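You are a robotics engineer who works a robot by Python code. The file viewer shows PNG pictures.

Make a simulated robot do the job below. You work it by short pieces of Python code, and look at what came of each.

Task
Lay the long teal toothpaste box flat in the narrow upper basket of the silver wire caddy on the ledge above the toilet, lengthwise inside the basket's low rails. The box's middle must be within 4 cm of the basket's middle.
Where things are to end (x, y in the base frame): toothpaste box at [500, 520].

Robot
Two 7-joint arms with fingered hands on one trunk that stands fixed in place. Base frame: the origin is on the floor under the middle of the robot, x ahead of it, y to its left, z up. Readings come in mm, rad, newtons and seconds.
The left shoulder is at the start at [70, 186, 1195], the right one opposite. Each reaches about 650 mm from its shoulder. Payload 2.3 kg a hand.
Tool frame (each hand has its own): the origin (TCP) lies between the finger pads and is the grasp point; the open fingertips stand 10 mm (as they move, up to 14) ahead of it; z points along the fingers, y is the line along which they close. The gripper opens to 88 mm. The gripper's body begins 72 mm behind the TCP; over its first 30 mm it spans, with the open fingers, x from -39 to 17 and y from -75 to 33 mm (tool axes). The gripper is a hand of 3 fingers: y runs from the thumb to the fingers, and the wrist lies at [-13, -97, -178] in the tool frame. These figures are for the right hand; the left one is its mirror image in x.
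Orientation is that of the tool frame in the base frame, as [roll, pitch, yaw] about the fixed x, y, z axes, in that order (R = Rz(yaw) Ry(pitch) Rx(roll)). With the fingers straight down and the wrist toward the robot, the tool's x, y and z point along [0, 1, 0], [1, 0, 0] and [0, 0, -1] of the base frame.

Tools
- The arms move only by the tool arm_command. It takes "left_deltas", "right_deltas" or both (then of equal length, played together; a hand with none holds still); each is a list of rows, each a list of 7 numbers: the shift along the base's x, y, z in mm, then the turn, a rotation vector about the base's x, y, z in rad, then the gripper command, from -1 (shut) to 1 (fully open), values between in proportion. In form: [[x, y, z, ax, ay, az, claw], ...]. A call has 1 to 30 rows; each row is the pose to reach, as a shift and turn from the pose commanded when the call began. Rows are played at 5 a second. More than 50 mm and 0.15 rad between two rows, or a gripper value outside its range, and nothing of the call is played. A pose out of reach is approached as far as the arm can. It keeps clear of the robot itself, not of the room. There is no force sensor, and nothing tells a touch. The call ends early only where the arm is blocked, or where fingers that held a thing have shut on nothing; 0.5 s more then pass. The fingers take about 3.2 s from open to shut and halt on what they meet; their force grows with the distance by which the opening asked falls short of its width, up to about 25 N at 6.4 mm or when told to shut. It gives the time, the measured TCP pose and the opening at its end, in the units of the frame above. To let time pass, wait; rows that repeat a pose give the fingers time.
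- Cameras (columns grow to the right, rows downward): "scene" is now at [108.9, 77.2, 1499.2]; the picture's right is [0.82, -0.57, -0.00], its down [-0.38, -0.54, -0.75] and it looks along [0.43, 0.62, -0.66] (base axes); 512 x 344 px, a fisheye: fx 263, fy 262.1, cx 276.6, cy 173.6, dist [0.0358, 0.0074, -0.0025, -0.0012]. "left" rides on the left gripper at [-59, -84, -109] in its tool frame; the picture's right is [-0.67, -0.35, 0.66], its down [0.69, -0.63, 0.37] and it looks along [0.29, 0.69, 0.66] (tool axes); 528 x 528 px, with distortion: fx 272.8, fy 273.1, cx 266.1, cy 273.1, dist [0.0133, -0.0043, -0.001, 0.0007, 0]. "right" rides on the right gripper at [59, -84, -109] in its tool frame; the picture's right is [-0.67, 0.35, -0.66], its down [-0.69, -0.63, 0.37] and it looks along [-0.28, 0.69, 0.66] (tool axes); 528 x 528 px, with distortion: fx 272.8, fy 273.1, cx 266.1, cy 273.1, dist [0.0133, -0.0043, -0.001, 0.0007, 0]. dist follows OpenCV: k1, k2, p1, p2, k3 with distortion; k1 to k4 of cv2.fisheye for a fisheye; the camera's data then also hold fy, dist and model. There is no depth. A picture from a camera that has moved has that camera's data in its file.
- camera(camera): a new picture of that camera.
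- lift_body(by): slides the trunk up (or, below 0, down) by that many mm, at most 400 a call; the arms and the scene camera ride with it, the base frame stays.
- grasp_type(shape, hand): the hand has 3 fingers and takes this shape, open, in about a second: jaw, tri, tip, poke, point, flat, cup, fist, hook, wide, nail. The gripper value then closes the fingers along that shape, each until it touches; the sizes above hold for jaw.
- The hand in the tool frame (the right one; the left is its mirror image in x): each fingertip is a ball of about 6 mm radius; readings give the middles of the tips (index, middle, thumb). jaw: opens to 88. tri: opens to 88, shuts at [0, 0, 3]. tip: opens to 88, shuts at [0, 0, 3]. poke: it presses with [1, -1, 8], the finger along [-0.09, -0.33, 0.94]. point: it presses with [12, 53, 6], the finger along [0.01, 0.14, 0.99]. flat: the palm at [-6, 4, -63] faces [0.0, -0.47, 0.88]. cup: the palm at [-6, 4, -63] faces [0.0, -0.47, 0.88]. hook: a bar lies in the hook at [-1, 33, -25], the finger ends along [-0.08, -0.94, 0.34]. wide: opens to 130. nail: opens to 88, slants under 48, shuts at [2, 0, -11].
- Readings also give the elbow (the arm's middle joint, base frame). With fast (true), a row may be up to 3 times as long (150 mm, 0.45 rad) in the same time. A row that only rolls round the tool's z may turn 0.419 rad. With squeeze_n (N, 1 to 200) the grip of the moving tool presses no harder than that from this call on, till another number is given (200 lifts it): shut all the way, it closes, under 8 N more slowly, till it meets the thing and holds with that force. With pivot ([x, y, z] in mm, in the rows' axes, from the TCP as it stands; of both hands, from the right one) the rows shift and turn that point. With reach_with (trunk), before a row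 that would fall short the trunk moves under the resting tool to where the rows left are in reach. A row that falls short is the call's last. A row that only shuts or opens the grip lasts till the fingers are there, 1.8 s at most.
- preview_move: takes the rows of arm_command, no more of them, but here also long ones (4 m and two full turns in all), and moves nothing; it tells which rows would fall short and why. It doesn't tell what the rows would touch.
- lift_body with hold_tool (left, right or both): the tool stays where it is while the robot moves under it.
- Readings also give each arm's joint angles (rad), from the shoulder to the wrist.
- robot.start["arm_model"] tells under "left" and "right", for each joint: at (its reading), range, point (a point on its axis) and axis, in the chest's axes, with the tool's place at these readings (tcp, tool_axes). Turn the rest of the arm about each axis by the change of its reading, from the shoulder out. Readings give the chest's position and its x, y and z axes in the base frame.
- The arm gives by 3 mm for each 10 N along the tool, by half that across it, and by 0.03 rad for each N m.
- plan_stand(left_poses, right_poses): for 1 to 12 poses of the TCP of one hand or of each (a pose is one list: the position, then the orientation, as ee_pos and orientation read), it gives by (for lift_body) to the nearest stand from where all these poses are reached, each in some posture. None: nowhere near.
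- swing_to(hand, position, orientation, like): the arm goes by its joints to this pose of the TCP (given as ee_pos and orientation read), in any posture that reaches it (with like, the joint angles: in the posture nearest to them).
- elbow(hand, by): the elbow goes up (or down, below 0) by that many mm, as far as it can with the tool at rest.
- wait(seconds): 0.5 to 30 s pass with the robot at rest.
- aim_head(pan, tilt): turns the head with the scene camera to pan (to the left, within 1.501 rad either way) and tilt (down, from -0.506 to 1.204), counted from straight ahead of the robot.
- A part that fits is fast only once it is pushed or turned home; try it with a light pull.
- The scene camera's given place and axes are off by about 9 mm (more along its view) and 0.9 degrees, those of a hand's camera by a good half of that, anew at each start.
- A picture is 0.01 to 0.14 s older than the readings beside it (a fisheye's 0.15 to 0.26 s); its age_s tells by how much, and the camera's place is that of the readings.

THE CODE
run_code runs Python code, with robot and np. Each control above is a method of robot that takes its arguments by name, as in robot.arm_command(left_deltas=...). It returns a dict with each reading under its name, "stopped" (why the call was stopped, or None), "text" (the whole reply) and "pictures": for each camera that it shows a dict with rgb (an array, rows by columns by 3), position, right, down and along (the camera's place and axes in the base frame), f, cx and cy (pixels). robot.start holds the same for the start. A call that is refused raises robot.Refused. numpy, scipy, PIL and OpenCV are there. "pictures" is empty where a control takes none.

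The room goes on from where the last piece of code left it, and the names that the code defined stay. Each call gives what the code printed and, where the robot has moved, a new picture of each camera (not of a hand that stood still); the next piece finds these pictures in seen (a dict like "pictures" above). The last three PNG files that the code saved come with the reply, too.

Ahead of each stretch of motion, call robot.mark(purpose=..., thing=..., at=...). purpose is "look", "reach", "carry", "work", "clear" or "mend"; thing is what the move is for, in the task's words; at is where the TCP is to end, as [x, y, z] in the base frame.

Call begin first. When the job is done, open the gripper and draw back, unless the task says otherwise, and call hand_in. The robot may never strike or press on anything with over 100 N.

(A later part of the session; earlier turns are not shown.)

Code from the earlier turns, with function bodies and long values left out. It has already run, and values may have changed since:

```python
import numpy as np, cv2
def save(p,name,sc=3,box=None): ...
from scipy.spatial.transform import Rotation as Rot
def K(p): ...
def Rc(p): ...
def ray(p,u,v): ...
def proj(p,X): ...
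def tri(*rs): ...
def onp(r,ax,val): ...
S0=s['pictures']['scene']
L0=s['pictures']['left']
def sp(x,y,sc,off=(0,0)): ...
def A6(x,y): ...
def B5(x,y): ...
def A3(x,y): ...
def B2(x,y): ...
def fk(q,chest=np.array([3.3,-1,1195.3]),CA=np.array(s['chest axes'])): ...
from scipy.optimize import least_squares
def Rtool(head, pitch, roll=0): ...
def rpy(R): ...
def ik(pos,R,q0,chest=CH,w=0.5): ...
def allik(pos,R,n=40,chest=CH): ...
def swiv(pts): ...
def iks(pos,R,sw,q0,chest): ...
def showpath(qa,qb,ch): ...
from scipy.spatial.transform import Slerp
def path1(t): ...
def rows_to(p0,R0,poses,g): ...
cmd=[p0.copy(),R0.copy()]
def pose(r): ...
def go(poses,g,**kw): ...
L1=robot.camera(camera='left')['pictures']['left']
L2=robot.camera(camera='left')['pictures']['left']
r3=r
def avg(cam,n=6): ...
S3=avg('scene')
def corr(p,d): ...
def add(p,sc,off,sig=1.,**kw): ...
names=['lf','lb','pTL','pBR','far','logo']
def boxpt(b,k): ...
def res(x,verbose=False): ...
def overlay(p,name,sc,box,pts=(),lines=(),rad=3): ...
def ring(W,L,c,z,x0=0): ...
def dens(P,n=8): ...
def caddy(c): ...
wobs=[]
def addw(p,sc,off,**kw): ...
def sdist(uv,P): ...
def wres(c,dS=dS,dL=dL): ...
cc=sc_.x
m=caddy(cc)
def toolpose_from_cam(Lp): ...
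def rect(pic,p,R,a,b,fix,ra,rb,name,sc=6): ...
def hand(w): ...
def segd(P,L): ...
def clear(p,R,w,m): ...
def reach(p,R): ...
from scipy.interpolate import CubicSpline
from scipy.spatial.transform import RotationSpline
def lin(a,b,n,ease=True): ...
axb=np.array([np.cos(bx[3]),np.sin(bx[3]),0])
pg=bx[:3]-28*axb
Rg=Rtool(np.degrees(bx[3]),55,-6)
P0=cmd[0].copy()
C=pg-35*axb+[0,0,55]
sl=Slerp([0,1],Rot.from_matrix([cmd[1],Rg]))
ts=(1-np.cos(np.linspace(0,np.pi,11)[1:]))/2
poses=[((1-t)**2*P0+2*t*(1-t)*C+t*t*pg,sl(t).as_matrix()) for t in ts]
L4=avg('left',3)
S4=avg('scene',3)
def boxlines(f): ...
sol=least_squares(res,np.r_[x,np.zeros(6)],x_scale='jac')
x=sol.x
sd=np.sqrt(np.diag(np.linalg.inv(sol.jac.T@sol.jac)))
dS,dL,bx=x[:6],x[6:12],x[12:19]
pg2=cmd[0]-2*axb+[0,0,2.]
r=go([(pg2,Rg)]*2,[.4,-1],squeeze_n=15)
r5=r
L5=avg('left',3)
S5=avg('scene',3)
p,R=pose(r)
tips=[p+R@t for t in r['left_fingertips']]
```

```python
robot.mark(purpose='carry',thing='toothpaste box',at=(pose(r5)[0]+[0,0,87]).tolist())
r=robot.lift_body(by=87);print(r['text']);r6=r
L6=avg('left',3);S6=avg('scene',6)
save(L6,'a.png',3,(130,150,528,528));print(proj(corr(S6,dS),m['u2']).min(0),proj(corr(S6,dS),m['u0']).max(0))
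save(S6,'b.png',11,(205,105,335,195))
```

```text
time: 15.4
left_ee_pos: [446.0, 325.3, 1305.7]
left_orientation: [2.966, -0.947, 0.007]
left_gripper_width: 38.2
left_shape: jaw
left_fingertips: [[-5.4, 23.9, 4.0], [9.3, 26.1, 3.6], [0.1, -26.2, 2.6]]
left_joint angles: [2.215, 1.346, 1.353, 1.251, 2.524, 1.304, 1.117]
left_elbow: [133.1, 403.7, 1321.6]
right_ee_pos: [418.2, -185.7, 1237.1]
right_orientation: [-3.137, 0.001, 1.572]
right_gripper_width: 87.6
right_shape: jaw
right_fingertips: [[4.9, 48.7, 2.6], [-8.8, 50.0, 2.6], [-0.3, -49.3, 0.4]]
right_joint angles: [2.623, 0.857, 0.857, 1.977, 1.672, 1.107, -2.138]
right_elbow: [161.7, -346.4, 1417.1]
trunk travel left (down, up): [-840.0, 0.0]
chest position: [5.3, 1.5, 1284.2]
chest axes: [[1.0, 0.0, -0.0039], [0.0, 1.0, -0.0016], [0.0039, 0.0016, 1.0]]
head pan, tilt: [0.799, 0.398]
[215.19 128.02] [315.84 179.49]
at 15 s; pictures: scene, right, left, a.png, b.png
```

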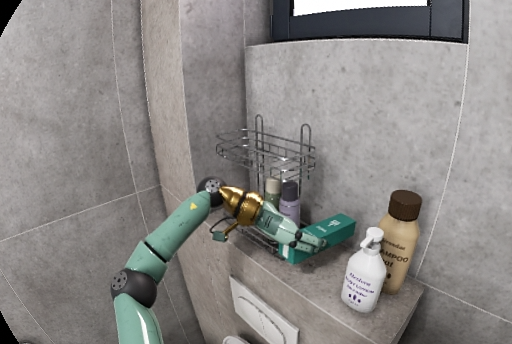

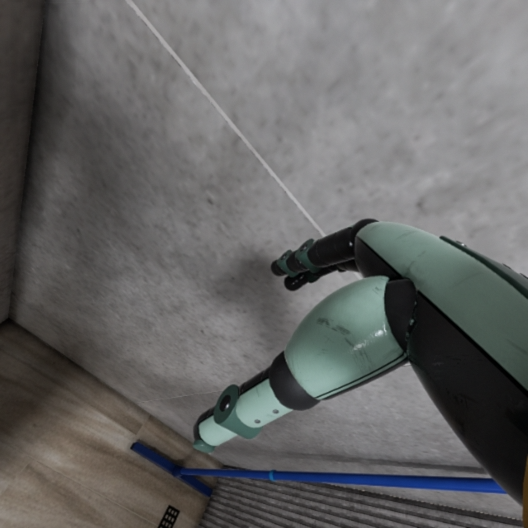

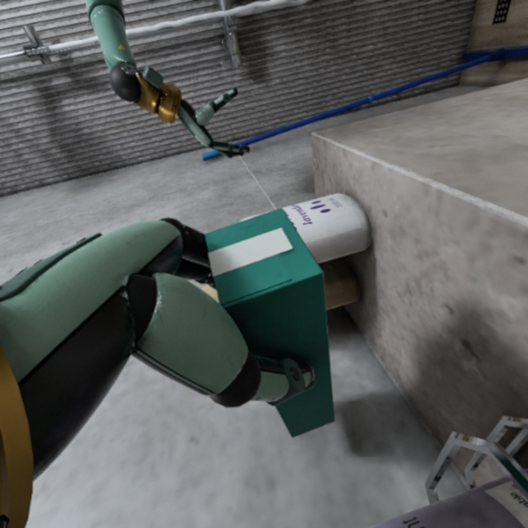

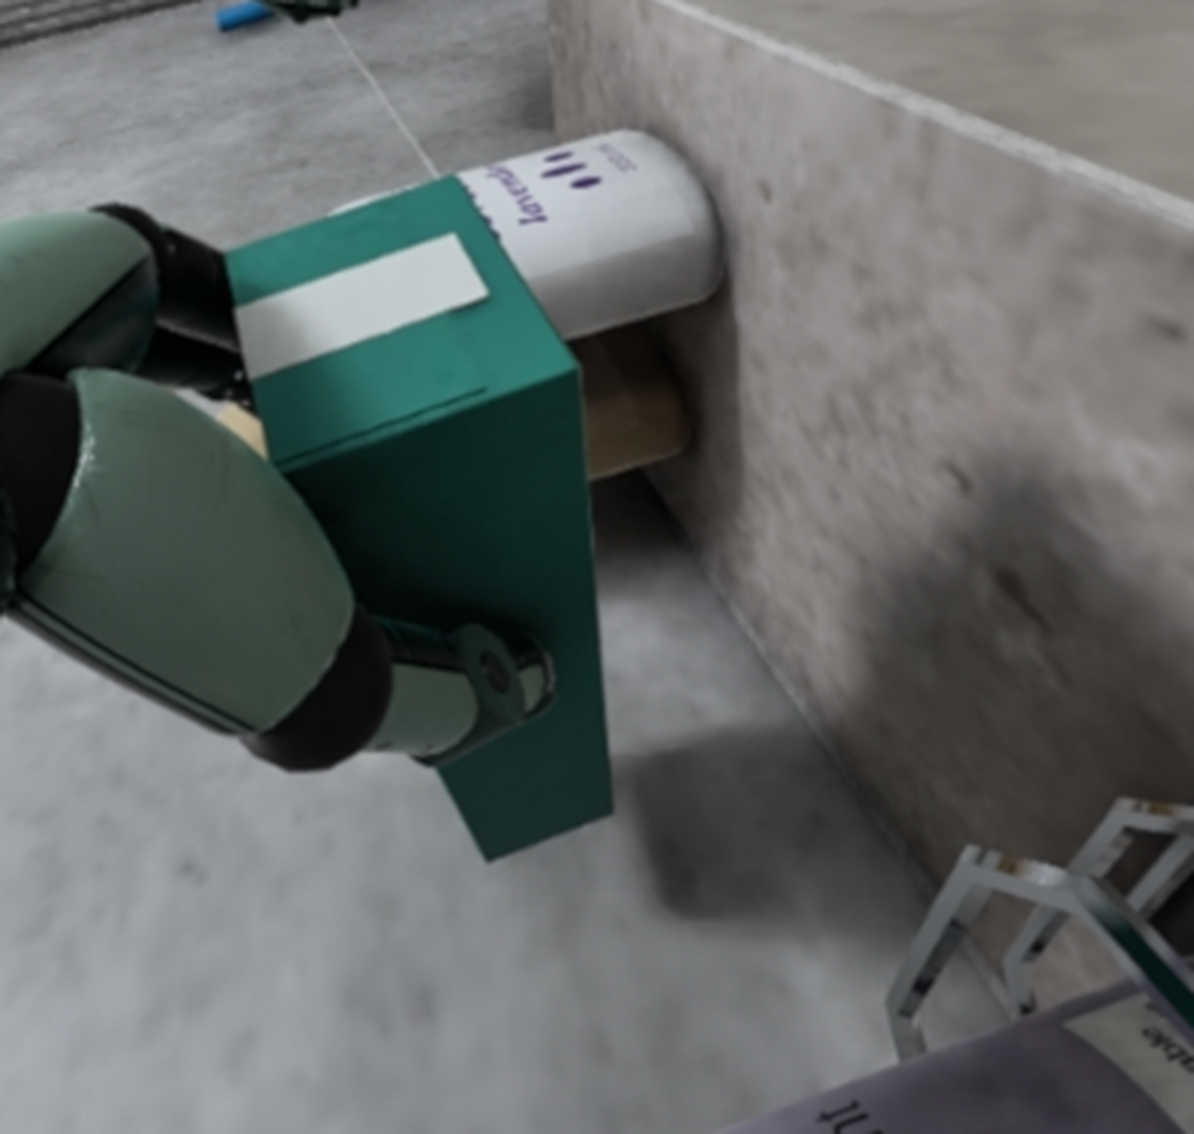

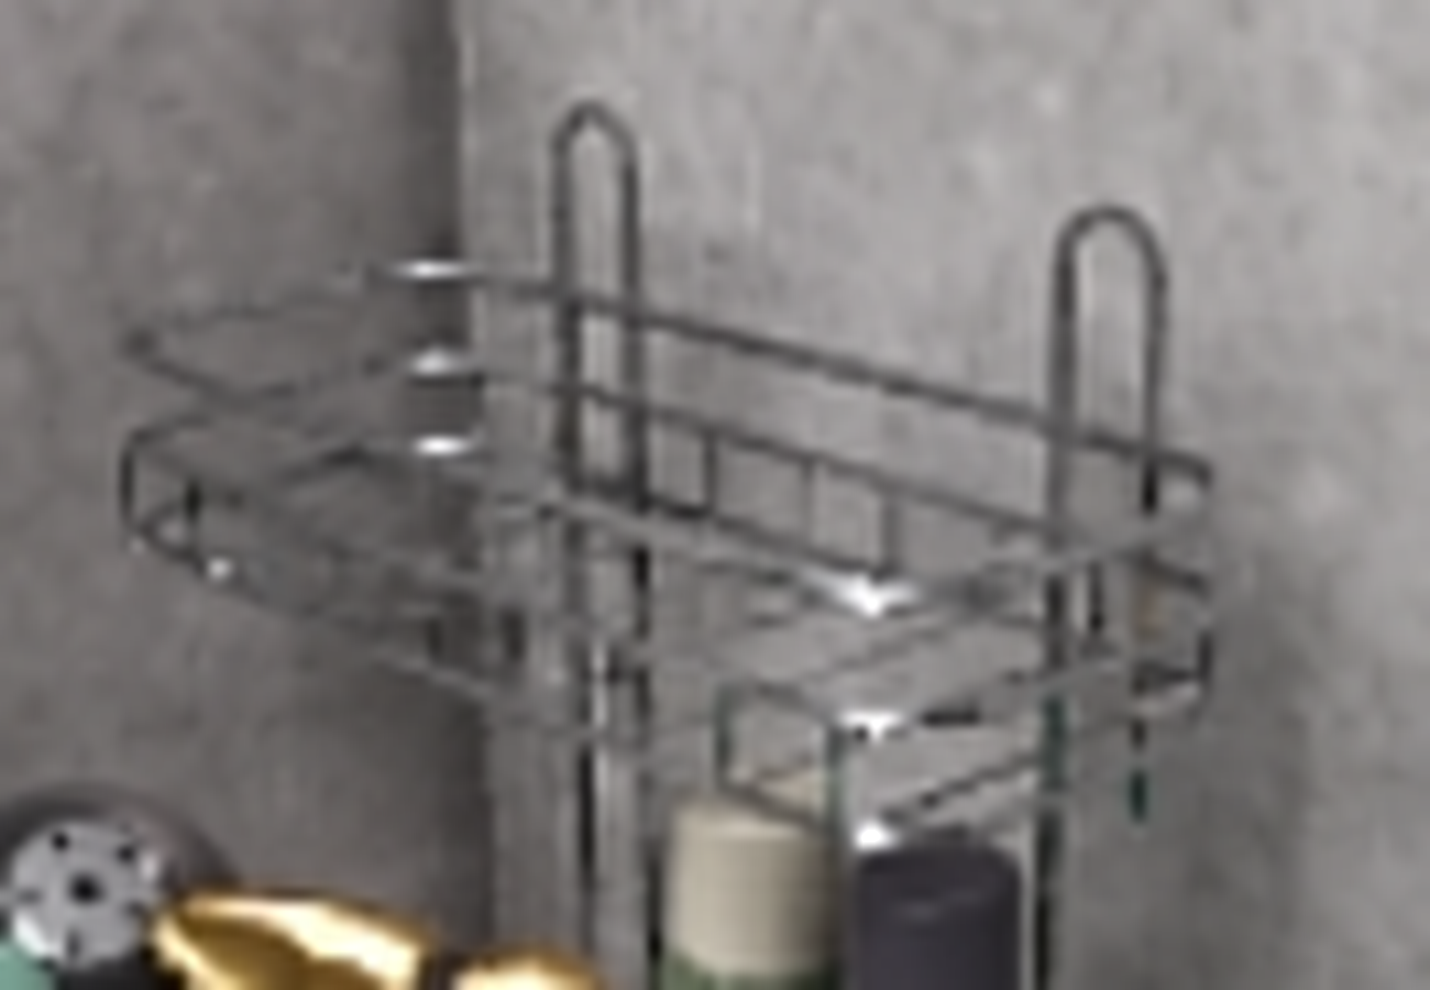

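```python
dims=bx[4:7].copy()
def bl(k): return np.array([(1 if k[0]=='F' else -1),(1 if k[1]=='L' else -1),(1 if k[2]=='T' else -1)])*dims/2
def fitbox(pic,sc,off,c0,Rb0,**kw):
    cam=corr(pic,dL)
    f=lambda v:np.concatenate([proj(cam,c0+v[:3]+Rot.from_rotvec(v[3:]).as_matrix()@Rb0@bl(k))[0]-sp(*uv,sc,off) for k,uv in kw.items()])
    so=least_squares(f,np.zeros(6),x_scale='jac');c=c0+so.x[:3];Rb=Rot.from_rotvec(so.x[3:]).as_matrix()@Rb0
    print('box',c,'rpy',Rot.from_matrix(Rb).as_euler('xyz',degrees=True),'rms',np.sqrt((so.fun**2).mean()).round(2));return c,Rb
Rb0=Rot.from_euler('z',bx[3]).as_matrix()
c5,Rb5=fitbox(L5,3,(130,150),bx[:3],Rb0,NRT=(250,237),NRB=(485,175),NLB=(603,371),NLT=(296,459),FLT=(455,868),FLB=(582,824))
c6,Rb6=fitbox(L6,3,(130,150),bx[:3]+[0,0,86],Rb0,NRT=(223,255),NRB=(455,173),NLB=(581,367),NLT=(276,474),FLT=(489,862),FLB=(613,811))
p6,R6=pose(r6);cT=R6.T@(c6-p6);RT=R6.T@Rb6;print('tcp in box',Rb6.T@(p6-c6),[Rb6.T@(p6+R6@t-c6) for t in r6['left_fingertips']])
addw(S6,11,(205,105),u2=[(430,268),(520,287),(700,333),(900,385),(1020,418),(1130,450),(1205,472),(1130,545),(1000,572),(870,598),(760,562),(620,518),(230,398),(170,372),(132,345),(200,320),(300,297)],
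 u1=[(430,360),(530,380),(700,428),(820,463),(1000,520),(1195,583),(950,718),(870,722),(770,690),(460,578),(230,492),(130,445),(200,416),(340,382)],
 u0=[(435,445),(690,510),(820,560),(1020,625),(1200,685),(980,820),(875,838),(780,808),(470,688),(360,640),(220,572),(135,535),(340,460)],
 p0=[(560,180),(568,400),(585,850)],p1=[(628,180),(635,400),(648,850)],p2=[(1065,280),(1058,480),(1045,900)],p3=[(1158,290),(1150,490),(1137,800)])
addw(L6,3,(130,150),l2=[(903,1012),(975,862),(1075,888),(1150,965)],l1=[(1015,970),(1125,812),(1180,820)])
add(L6,3,(130,150),logo=(567,165));add(L6,1,(0,0),lf=(311,133))
pics=[L0,L1,L2,S0,S3,L4,S6,L6]
def ring(W,L,c,z,cy): return np.array([[0,-L/2+cy,z],[0,L/2-cy,z],[-c,L/2,z],[-W+c,L/2,z],[-W,L/2-cy,z],[-W,-L/2+cy,z],[-W+c,-L/2,z],[-c,-L/2,z],[0,-L/2+cy,z]])
cn='xb yc yaw Wl Ll cx zl0 zl1 zl2 Wu Lu cy zu0 zu1 zu2 u1 u2 du'.split()
def caddy(c):
    xb,yc,yaw,Wl,Ll,cx,zl0,zl1,zl2,Wu,Lu,cy,zu0,zu1,zu2,u1,u2,du=c
    m=dict(l0=ring(Wl,Ll,cx,zl0,cy),l1=ring(Wl,Ll,cx,zl1,cy),l2=ring(Wl,Ll,cx,zl2,cy),u0=ring(Wu,Lu,cx,zu0,cy),u1=ring(Wu,Lu,cx,zu1,cy),u2=ring(Wu,Lu,cx,zu2,cy))
    for k,y in dict(p0=u2,p1=u1,p2=-u1,p3=-u2).items(): m[k]=np.array([[du,y,zl0],[du,y,zu2+40]])
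    R=Rot.from_euler('z',yaw,degrees=True).as_matrix()
    return {k:dens(v)@R.T+[xb,yc,0] for k,v in m.items()}
def resall(v):
    c=v[:18];x=v[18:];dS,dL=x[:6],x[6:12];e=x[37:].reshape(-1,6)
    cams={id(p):corr(corr(p,dS if p['model']=='fisheye' else dL),e[i]) for i,p in enumerate(pics)}
    m=caddy(c);o=[]
    for p,k,uv in wobs: o+=list(sdist(uv,proj(cams[id(p)],m[k]))/(0.5 if p['model']=='fisheye' else 1.))
    return np.r_[res(x),o,(c[17]-3)/3]
def solve(v0):
    global x,cc,dS,dL,m,cams
    so=least_squares(resall,v0,x_scale='jac',loss='soft_l1',f_scale=1.5,max_nfev=25);cc=so.x[:18];x=so.x[18:];dS,dL=x[:6],x[6:12];m=caddy(cc)
    e=x[37:].reshape(-1,6);cams={id(p):corr(corr(p,dS if p['model']=='fisheye' else dL),e[i]) for i,p in enumerate(pics)}
    print(so.cost,dict(zip(cn,cc.round(1).tolist())));print(np.sqrt(np.diag(np.linalg.inv(so.jac.T@so.jac)))[:18]);print('dS',dS[:3],np.degrees(dS[3:]),'dL',dL[:3],np.degrees(dL[3:]),'box',x[12:19])
c1=cc.copy();c1[5]=20;c1[11]=12;c1[17]=4
solve(np.r_[c1,x,np.zeros(12)])
overlay(cams[id(S6)],'a.png',11,(205,105,335,195),lines=list(m.values()))
overlay(cams[id(L1)],'c.png',6,(230,0,440,100),lines=[m[k] for k in ('l0','l1','l2')])
```

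```text
box [ 473.98  320.18 1217.39] rpy [ 0.27 -0.01 -8.16] rms 0.58
box [ 472.66  320.96 1300.2 ] rpy [-1.96  3.84 -8.07] rms 0.78
tcp in box [-27.31   0.43   3.7 ] [array([-26.77, -23.87,  -1.36]), array([-19.44, -25.21,  11.51]), array([-24.99,  26.48,   0.64])]
73.70452715531317 {'xb': 549.1, 'yc': 519.3, 'yaw': 1.2, 'Wl': 100.6, 'Ll': 259.8, 'cx': 20.2, 'zl0': 1200.0, 'zl1': 1222.6, 'zl2': 1245.6, 'Wu': 99.9, 'Lu': 258.0, 'cy': 12.1, 'zu0': 1401.0, 'zu1': 1422.5, 'zu2': 1446.3, 'u1': 65.6, 'u2': 90.0, 'du': 13.2}
[2.1  1.95 0.47 1.15 2.2  0.93 1.8  1.55 1.47 1.19 2.61 0.61 1.69 1.71 1.75 0.71 0.9  1.1 ]
dS [-2.77  1.97  0.66] [-0.52 -0.41  0.35] dL [-1.16 -1.83  1.9 ] [ 0.13  0.2  -0.44] box [ 473.7   320.52 1216.38   -0.14  167.97   44.11   35.11]
at 15 s; pictures: a.png, c.png
```

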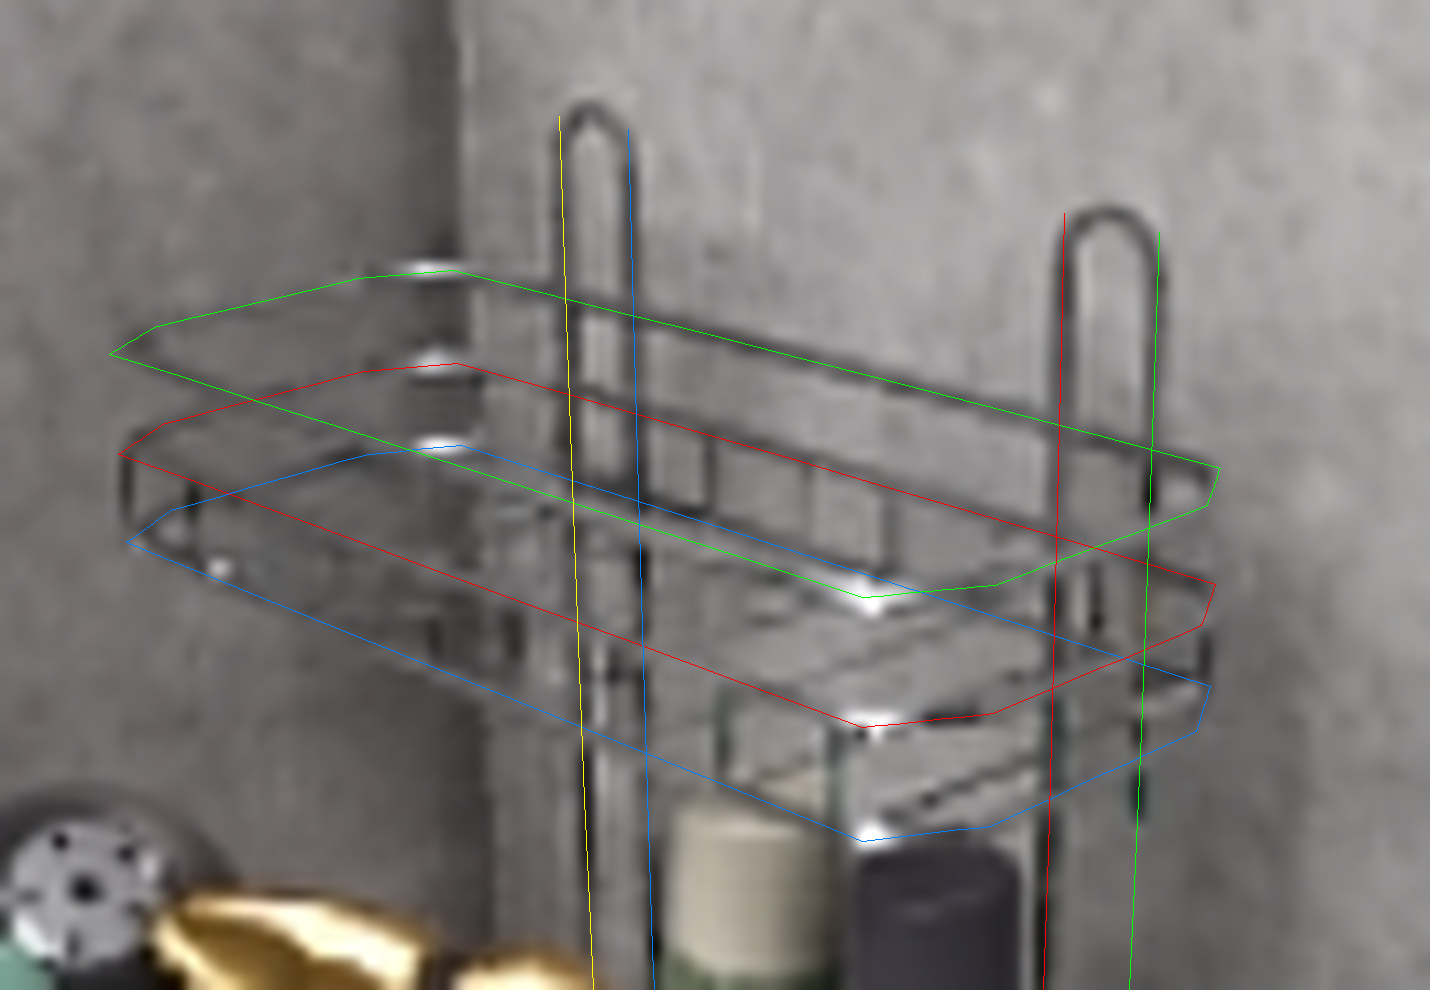

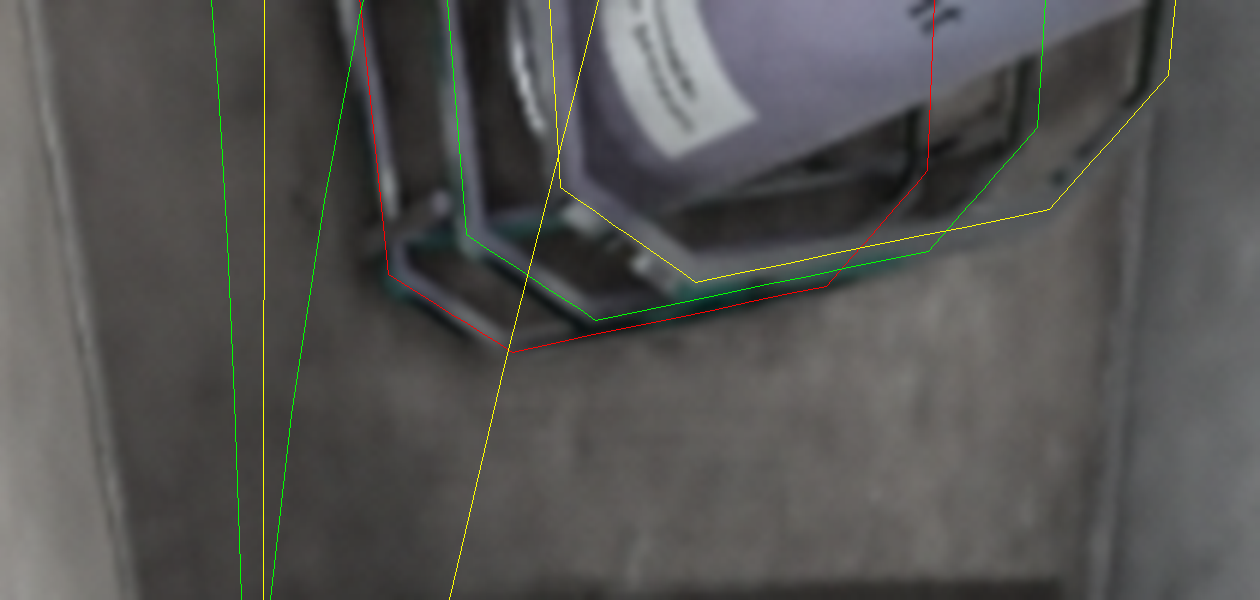

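```python
def Rh(head,roll=0,up=0):  # hand orientation for a box heading, extra roll, nose-up
    return Rot.from_euler('xyz',[roll,-up,head],degrees=True).as_matrix()@RT.T
G=np.array([[a,b,c] for a in np.linspace(-1,1,35) for b in np.linspace(-1,1,9) for c in (-1,0,1)])*dims/2
def boxclear(p,R): 
    P=(G@RT.T+cT)@R.T+p;return round(float(min(segd(P,m[k]).min() for k in ('u1','u2','p0','p1','p2','p3'))-2),1),round(float(P[:,2].min()),1)
def spl(W,n,ease=True):
    d=[max(np.linalg.norm(b[0]-a[0])/35,Rot.from_matrix(b[1]@a[1].T).magnitude()/.15) for a,b in zip(W,W[1:])];u=np.r_[0,np.cumsum(d)];u/=u[-1]
    cs=CubicSpline(u,[w[0] for w in W],bc_type='natural');rs=RotationSpline(u,Rot.from_matrix([w[1] for w in W]))
    t=np.linspace(0,1,n+1)[1:]
    if ease: t=.45*t+.55*(1-np.cos(np.pi*t))/2
    return [(cs(a),rs(a).as_matrix()) for a in t]
cmd[0],cmd[1]=pose(r6)
V=lambda *a:np.array(a,float)
W=[(p6,R6),(V(430,316,1385),Rh(-5,-4,-2)),(V(424,322,1458),Rh(14,-8,1)),(V(436,358,1493),Rh(48,-11,2)),(V(466,410,1497),Rh(78,-11,2)),(V(495,455,1485),Rh(91,-10,1))]
poses=spl(W,22)
for p,R in poses: print(p.round(),boxclear(p,R),clear(p,R,40,m),reach(p,R))
rw=np.array(rows_to(*cmd,poses,-1));print(np.linalg.norm(np.diff(rw[:,:3],axis=0),axis=1).max(),np.linalg.norm(np.diff(rw[:,3:6],axis=0),axis=1).max())
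print(robot.preview_move(left_deltas=rows_to(*cmd,poses+[(V(498,472,1455),Rh(91,-5)),(V(499,484,1424),Rh(91,0))],-1))['text'])
```

```text
[ 444.  324. 1316.] (97.2, 1287.3) {'thumb': 71.2, 'index': 109.1, 'middle': 111.3, 'palm': 65.7, 'ring': 58.0, 'cam': 102.5} 385
[ 441.  322. 1330.] (92.6, 1300.9) {'thumb': 84.0, 'index': 117.6, 'middle': 108.6, 'palm': 64.0, 'ring': 58.0, 'cam': 99.9} 385
[ 437.  319. 1345.] (81.2, 1317.1) {'thumb': 78.9, 'index': 114.1, 'middle': 107.0, 'palm': 64.3, 'ring': 60.1, 'cam': 98.6} 387
[ 434.  317. 1364.] (69.3, 1336.0) {'thumb': 69.5, 'index': 112.4, 'middle': 107.4, 'palm': 68.0, 'ring': 65.7, 'cam': 100.0} 390
[ 430.  316. 1384.] (58.0, 1357.8) {'thumb': 60.2, 'index': 108.2, 'middle': 101.7, 'palm': 74.3, 'ring': 72.0, 'cam': 106.0} 391
[ 427.  316. 1408.] (49.0, 1382.4) {'thumb': 54.8, 'index': 102.7, 'middle': 97.8, 'palm': 84.1, 'ring': 84.2, 'cam': 115.1} 389
[ 425.  318. 1432.] (38.2, 1407.9) {'thumb': 54.3, 'index': 99.9, 'middle': 95.1, 'palm': 98.3, 'ring': 100.6, 'cam': 128.1} 384
[ 424.  321. 1453.] (23.2, 1428.5) {'thumb': 53.9, 'index': 95.4, 'middle': 91.4, 'palm': 113.0, 'ring': 117.4, 'cam': 142.5} 379
[ 424.  326. 1470.] (7.6, 1444.2) {'thumb': 54.2, 'index': 91.2, 'middle': 88.8, 'palm': 123.1, 'ring': 130.6, 'cam': 154.3} 374
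[ 426.  332. 1481.] (10.5, 1454.4) {'thumb': 54.6, 'index': 86.1, 'middle': 85.2, 'palm': 127.8, 'ring': 139.0, 'cam': 161.9} 369
[ 428.  340. 1487.] (15.9, 1460.4) {'thumb': 53.6, 'index': 79.3, 'middle': 79.8, 'palm': 127.6, 'ring': 142.9, 'cam': 165.6} 365
[ 432.  348. 1490.] (18.9, 1463.6) {'thumb': 51.2, 'index': 71.3, 'middle': 73.2, 'palm': 124.1, 'ring': 143.6, 'cam': 166.1} 362
[ 435.  356. 1493.] (20.8, 1465.7) {'thumb': 48.5, 'index': 63.3, 'middle': 66.8, 'palm': 119.4, 'ring': 142.4, 'cam': 164.6} 360
[ 439.  365. 1495.] (23.2, 1467.9) {'thumb': 46.6, 'index': 56.7, 'middle': 62.3, 'palm': 114.7, 'ring': 140.3, 'cam': 162.1} 360
[ 444.  373. 1497.] (25.7, 1470.1) {'thumb': 44.9, 'index': 51.7, 'middle': 59.5, 'palm': 109.5, 'ring': 136.8, 'cam': 158.1} 362
[ 449.  383. 1499.] (27.1, 1471.6) {'thumb': 42.7, 'index': 47.9, 'middle': 58.0, 'palm': 102.7, 'ring': 131.1, 'cam': 150.6} 368
[ 456.  394. 1499.] (26.9, 1471.8) {'thumb': 39.9, 'index': 45.5, 'middle': 57.5, 'palm': 94.1, 'ring': 122.7, 'cam': 139.7} 376
[ 464.  407. 1498.] (24.6, 1470.6) {'thumb': 36.1, 'index': 45.0, 'middle': 58.6, 'palm': 84.4, 'ring': 111.9, 'cam': 126.2} 386
[ 472.  420. 1495.] (20.9, 1468.1) {'thumb': 31.8, 'index': 47.4, 'middle': 60.5, 'palm': 75.0, 'ring': 99.6, 'cam': 110.8} 397
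[ 481.  433. 1491.] (17.1, 1465.0) {'thumb': 28.5, 'index': 48.8, 'middle': 48.9, 'palm': 68.0, 'ring': 87.5, 'cam': 95.3} 408
[ 489.  445. 1488.] (13.6, 1462.0) {'thumb': 27.0, 'index': 41.0, 'middle': 41.0, 'palm': 63.1, 'ring': 77.4, 'cam': 81.4} 419
[ 495.  455. 1485.] (14.3, 1459.3) {'thumb': 26.9, 'index': 33.6, 'middle': 32.6, 'palm': 60.1, 'ring': 69.8, 'cam': 70.0} 428
24.005813751991006 0.13093263388663787
every row is in reach
left fingertips at the last pose, as now bent (base frame): [[524.0, 484.0, 1421.0], [525.0, 491.0, 1433.0], [473.0, 485.0, 1422.0]]
at 15 s; pictures: scene
```

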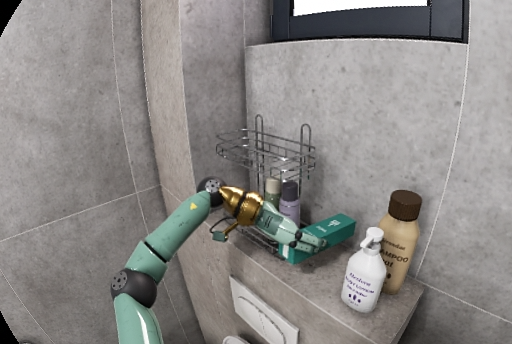

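```python
W=[(p6,R6),(V(428,314,1395),Rh(-6,-5,-1)),(V(420,318,1475),Rh(12,-9,3)),(V(434,355,1505),Rh(48,-12,4)),(V(465,410,1505),Rh(78,-12,3)),(V(494,455,1490),Rh(91,-10,2))]
poses=spl(W,22)
print([(boxclear(p,R)[0],reach(p,R)) for p,R in poses])
t=robot.preview_move(left_deltas=rows_to(*cmd,poses,-1))['text'];print(t)
if t.startswith('every') and min(boxclear(p,R)[0] for p,R in poses)>15:
    robot.mark(purpose='carry',thing='toothpaste box',at=poses[-1][0].tolist())
    r=go(poses,-1);r7=r
    L7=avg('left',4);S7=avg('scene',4);p7,R7=pose(r)
    held=lambda p,R:boxlines(lambda k:p+R@(cT+RT@bl(k)))
    overlay(corr(L7,dL),'a.png',3,(130,150,528,528),(),held(p7,R7)+[m[k] for k in ('u0','u1','u2')])
    save(L7,'b.png',4,(228,170,528,528))
    overlay(corr(S7,dS),'c.png',8,(190,80,350,200),(),held(p7,R7)+[m[k] for k in ('u0','u1','u2')])
```

```text
[(97.6, 385), (92.7, 386), (81.3, 388), (69.6, 391), (59.2, 394), (53.0, 393), (47.4, 391), (35.7, 386), (27.5, 381), (31.8, 375), (34.9, 370), (35.4, 364), (34.7, 361), (34.8, 360), (36.2, 362), (36.9, 367), (35.9, 375), (32.7, 386), (27.9, 397), (23.0, 409), (18.4, 419), (17.9, 429)]
every row is in reach
left fingertips at the last pose, as now bent (base frame): [[519.0, 455.0, 1491.0], [518.0, 462.0, 1504.0], [468.0, 456.0, 1484.0]]
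stopped None t 20.3 pos [ 496.7  454.5 1492.2] err [ 2.7 -0.5  2.2] rot err [-0.  6.  4.] w 38.4 q [2.435, 0.559, 1.215, 0.625, 0.995, 1.201, 2.78] chest [6.9, 0.5, 1281.4]
at 20 s; pictures: scene, left, a.png, b.png, c.png
```

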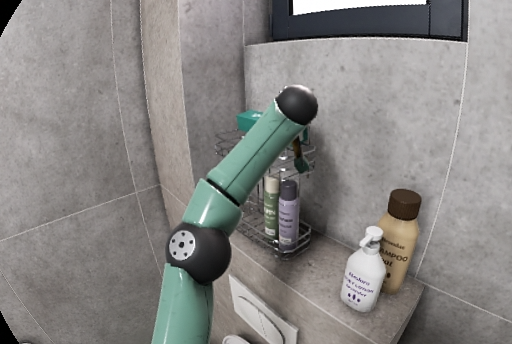

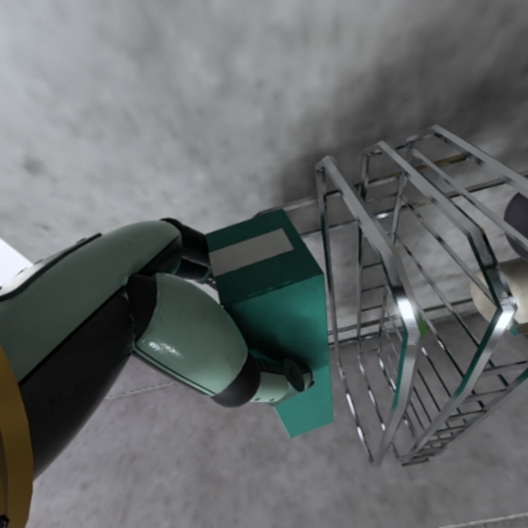

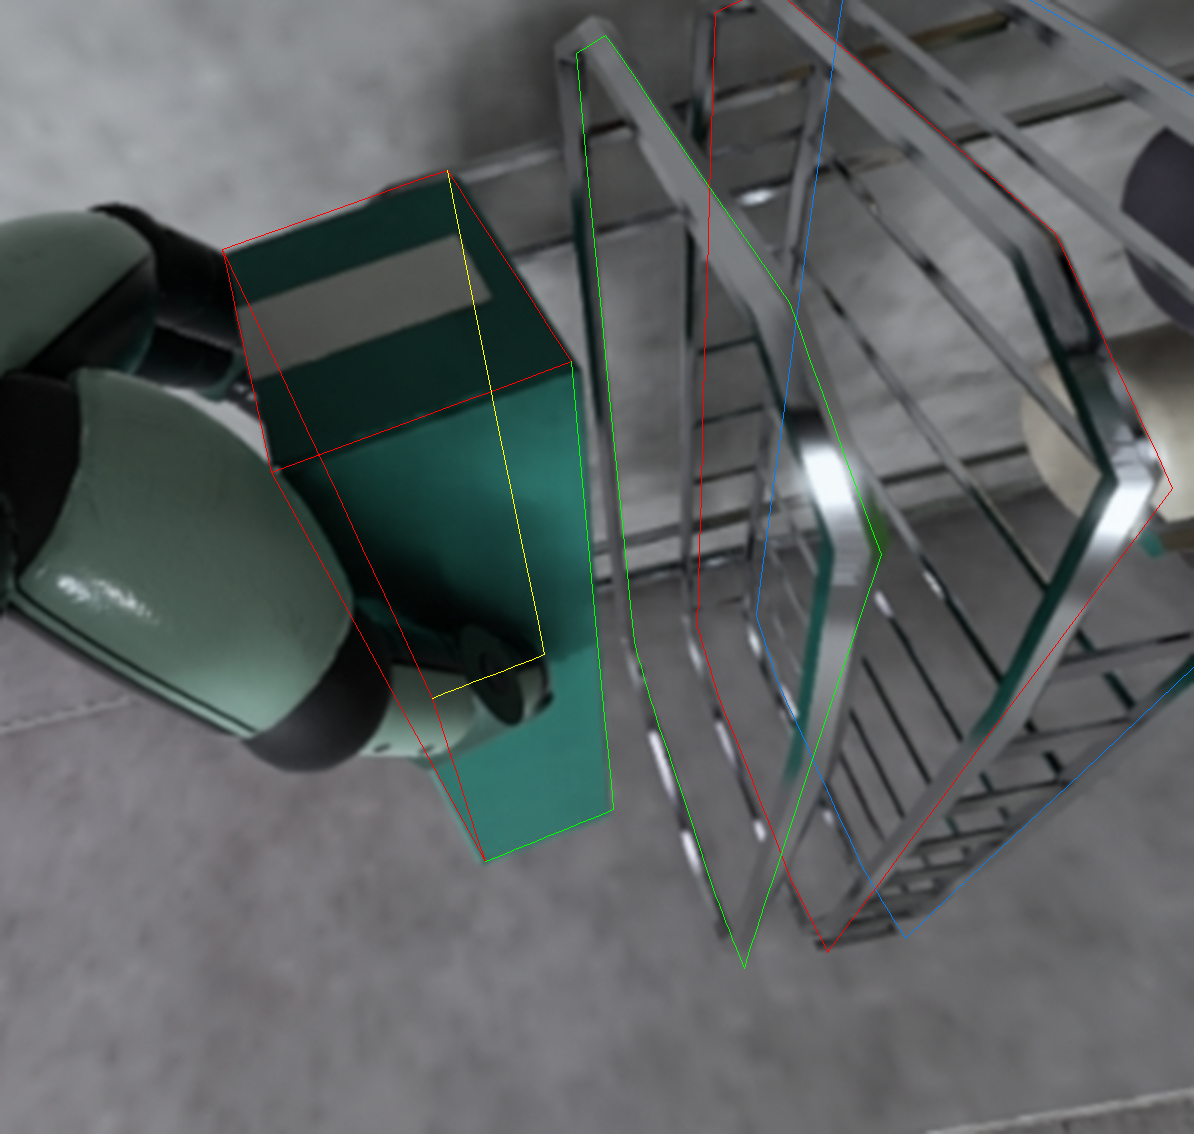

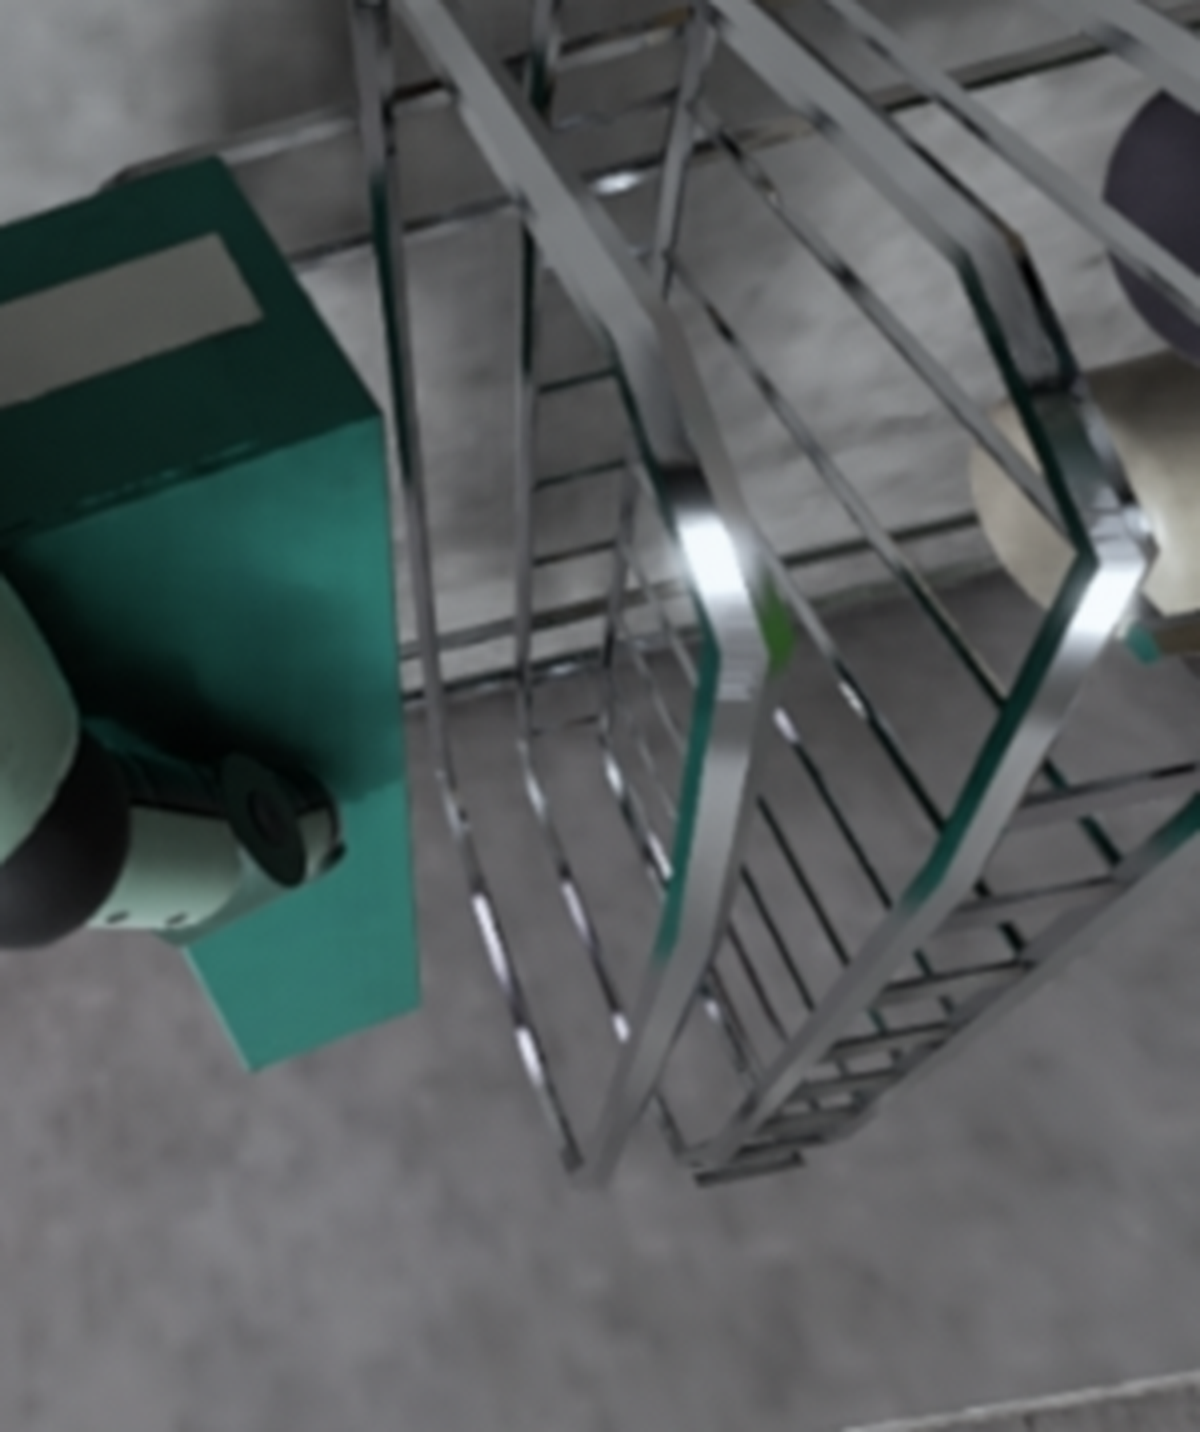

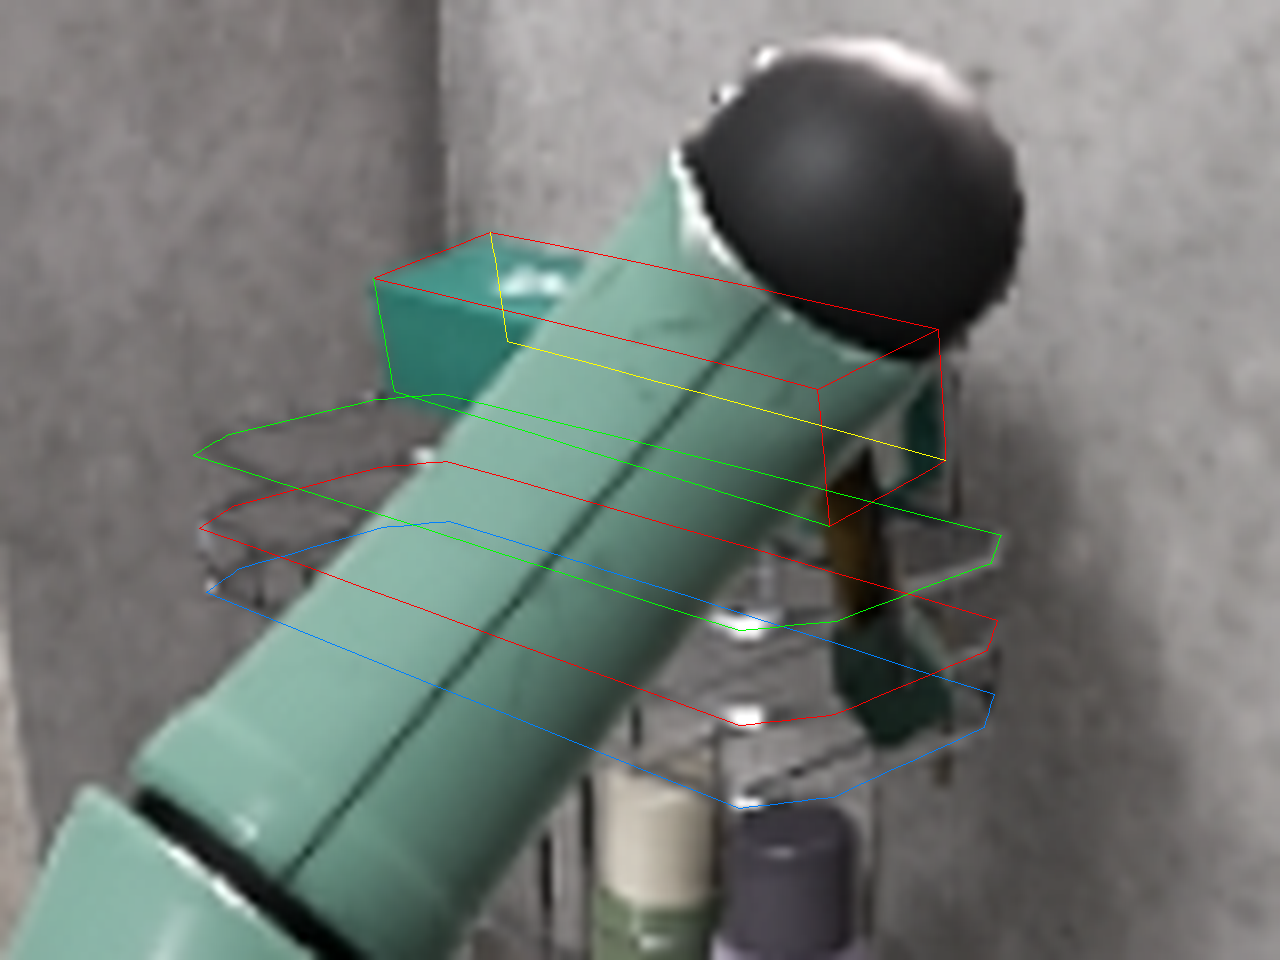

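```python
addw(L7,4,(228,170),u2=[(372,60),(388,240),(410,500),(432,700),(445,780),(485,920),(530,1050),(572,1160),(598,1175),(640,1060),(685,950),(715,800),(738,660),(705,545),(650,340),(560,205),(440,30)],
 u1=[(540,60),(528,320),(522,600),(524,745),(572,905),(622,1028),(685,1155),(715,1165),(830,1020),(935,885),(1030,700),(1120,550),(1055,390),(990,250),(860,120),(740,15)],
 u0=[(695,60),(665,250),(625,520),(607,700),(655,860),(710,1005),(850,1130),(1000,990),(1130,880),(1190,820),(1150,30)],
 p3=[(260,140),(430,92),(660,30)],p2=[(330,250),(470,215),(615,183),(950,85)],p1=[(470,640),(850,545),(950,522)],p0=[(470,692),(560,668)])
addw(L7,3,(130,150),u2=[(598,30),(568,55)])
pics=[L0,L1,L2,S0,S3,L4,S6,L6,L7]
cn='xc yc yaw W L cx zl0 zl1 zl2 a t cy zu0 zu1 zu2 u1 u2 du'.split()
def caddy(c):
    xc,yc,yaw,W,L,cx,zl0,zl1,zl2,a,t,cy,zu0,zu1,zu2,u1,u2,du=c
    q=np.array([[W/2,L/2-a],[W/2-t,L/2-cy],[W/2-cx,L/2]]);o=np.vstack([q,q[::-1]*[-1,1],q*[-1,-1],q[::-1]*[1,-1],q[:1]])
    m={k:np.c_[o,np.full(len(o),z)] for k,z in dict(l0=zl0,l1=zl1,l2=zl2,u0=zu0,u1=zu1,u2=zu2).items()}
    for k,y in dict(p0=u2,p1=u1,p2=-u1,p3=-u2).items(): m[k]=np.array([[W/2+du,y,zu0-110 if 0 else zl0+30],[W/2+du,y,zu2+40]])
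    R=Rot.from_euler('z',yaw,degrees=True).as_matrix()
    return {k:dens(v,5 if k[0]!='p' else 12)@R.T+[xc,yc,0] for k,v in m.items()}
c1=cc.copy();c1[0]=499;c1[9]=45;c1[10]=4
solve(np.r_[c1,x,np.zeros(6)])
overlay(cams[id(L7)],'a.png',3,(130,100,528,528),(),[m[k] for k in m if k[0]!='l'])
overlay(cams[id(S6)],'b.png',11,(205,105,335,195),lines=list(m.values()))
print(x[37:].reshape(-1,6)[:,:3])
c7,Rb7=fitbox(L7,3,(130,150),p7+R7@cT,R7@RT,NRT=(223,255),NRB=(455,173),NLB=(581,368),NLT=(276,474),FLT=(484,864),FLB=(610,812))
```

```text
95.78094494975552 {'xc': 499.7, 'yc': 518.9, 'yaw': 0.6, 'W': 102.8, 'L': 261.0, 'cx': 21.9, 'zl0': 1199.9, 'zl1': 1222.5, 'zl2': 1245.4, 'a': 43.0, 't': 3.6, 'cy': 10.6, 'zu0': 1401.9, 'zu1': 1423.9, 'zu2': 1447.2, 'u1': 66.8, 'u2': 91.9, 'du': 10.3}
[0.98 1.07 0.24 0.77 1.79 0.69 1.42 1.2  1.09 1.28 0.38 0.5  0.97 0.94 0.93 0.53 0.65 0.8 ]
dS [-1.92  3.08 -1.03] [-0.37 -0.52  0.29] dL [-0.79 -1.6   1.71] [ 0.18  0.23 -0.46] box [ 474.27  320.53 1216.02   -0.14  168.38   44.25   35.22]
[[-0.54 -0.25 -0.27]
 [-0.01  0.04  0.1 ]
 [-1.   -0.34  0.32]
 [-0.08 -0.1   0.11]
 [-0.17  0.28  0.21]
 [ 0.13  0.14 -0.03]
 [ 0.22 -0.14 -0.35]
 [ 0.7   0.18 -0.03]
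 [ 0.52  0.16 -0.03]]
box [ 496.24  482.15 1489.14] rpy [-9.69 -2.39 91.11] rms 0.72
at 20 s; pictures: a.png, b.png
```

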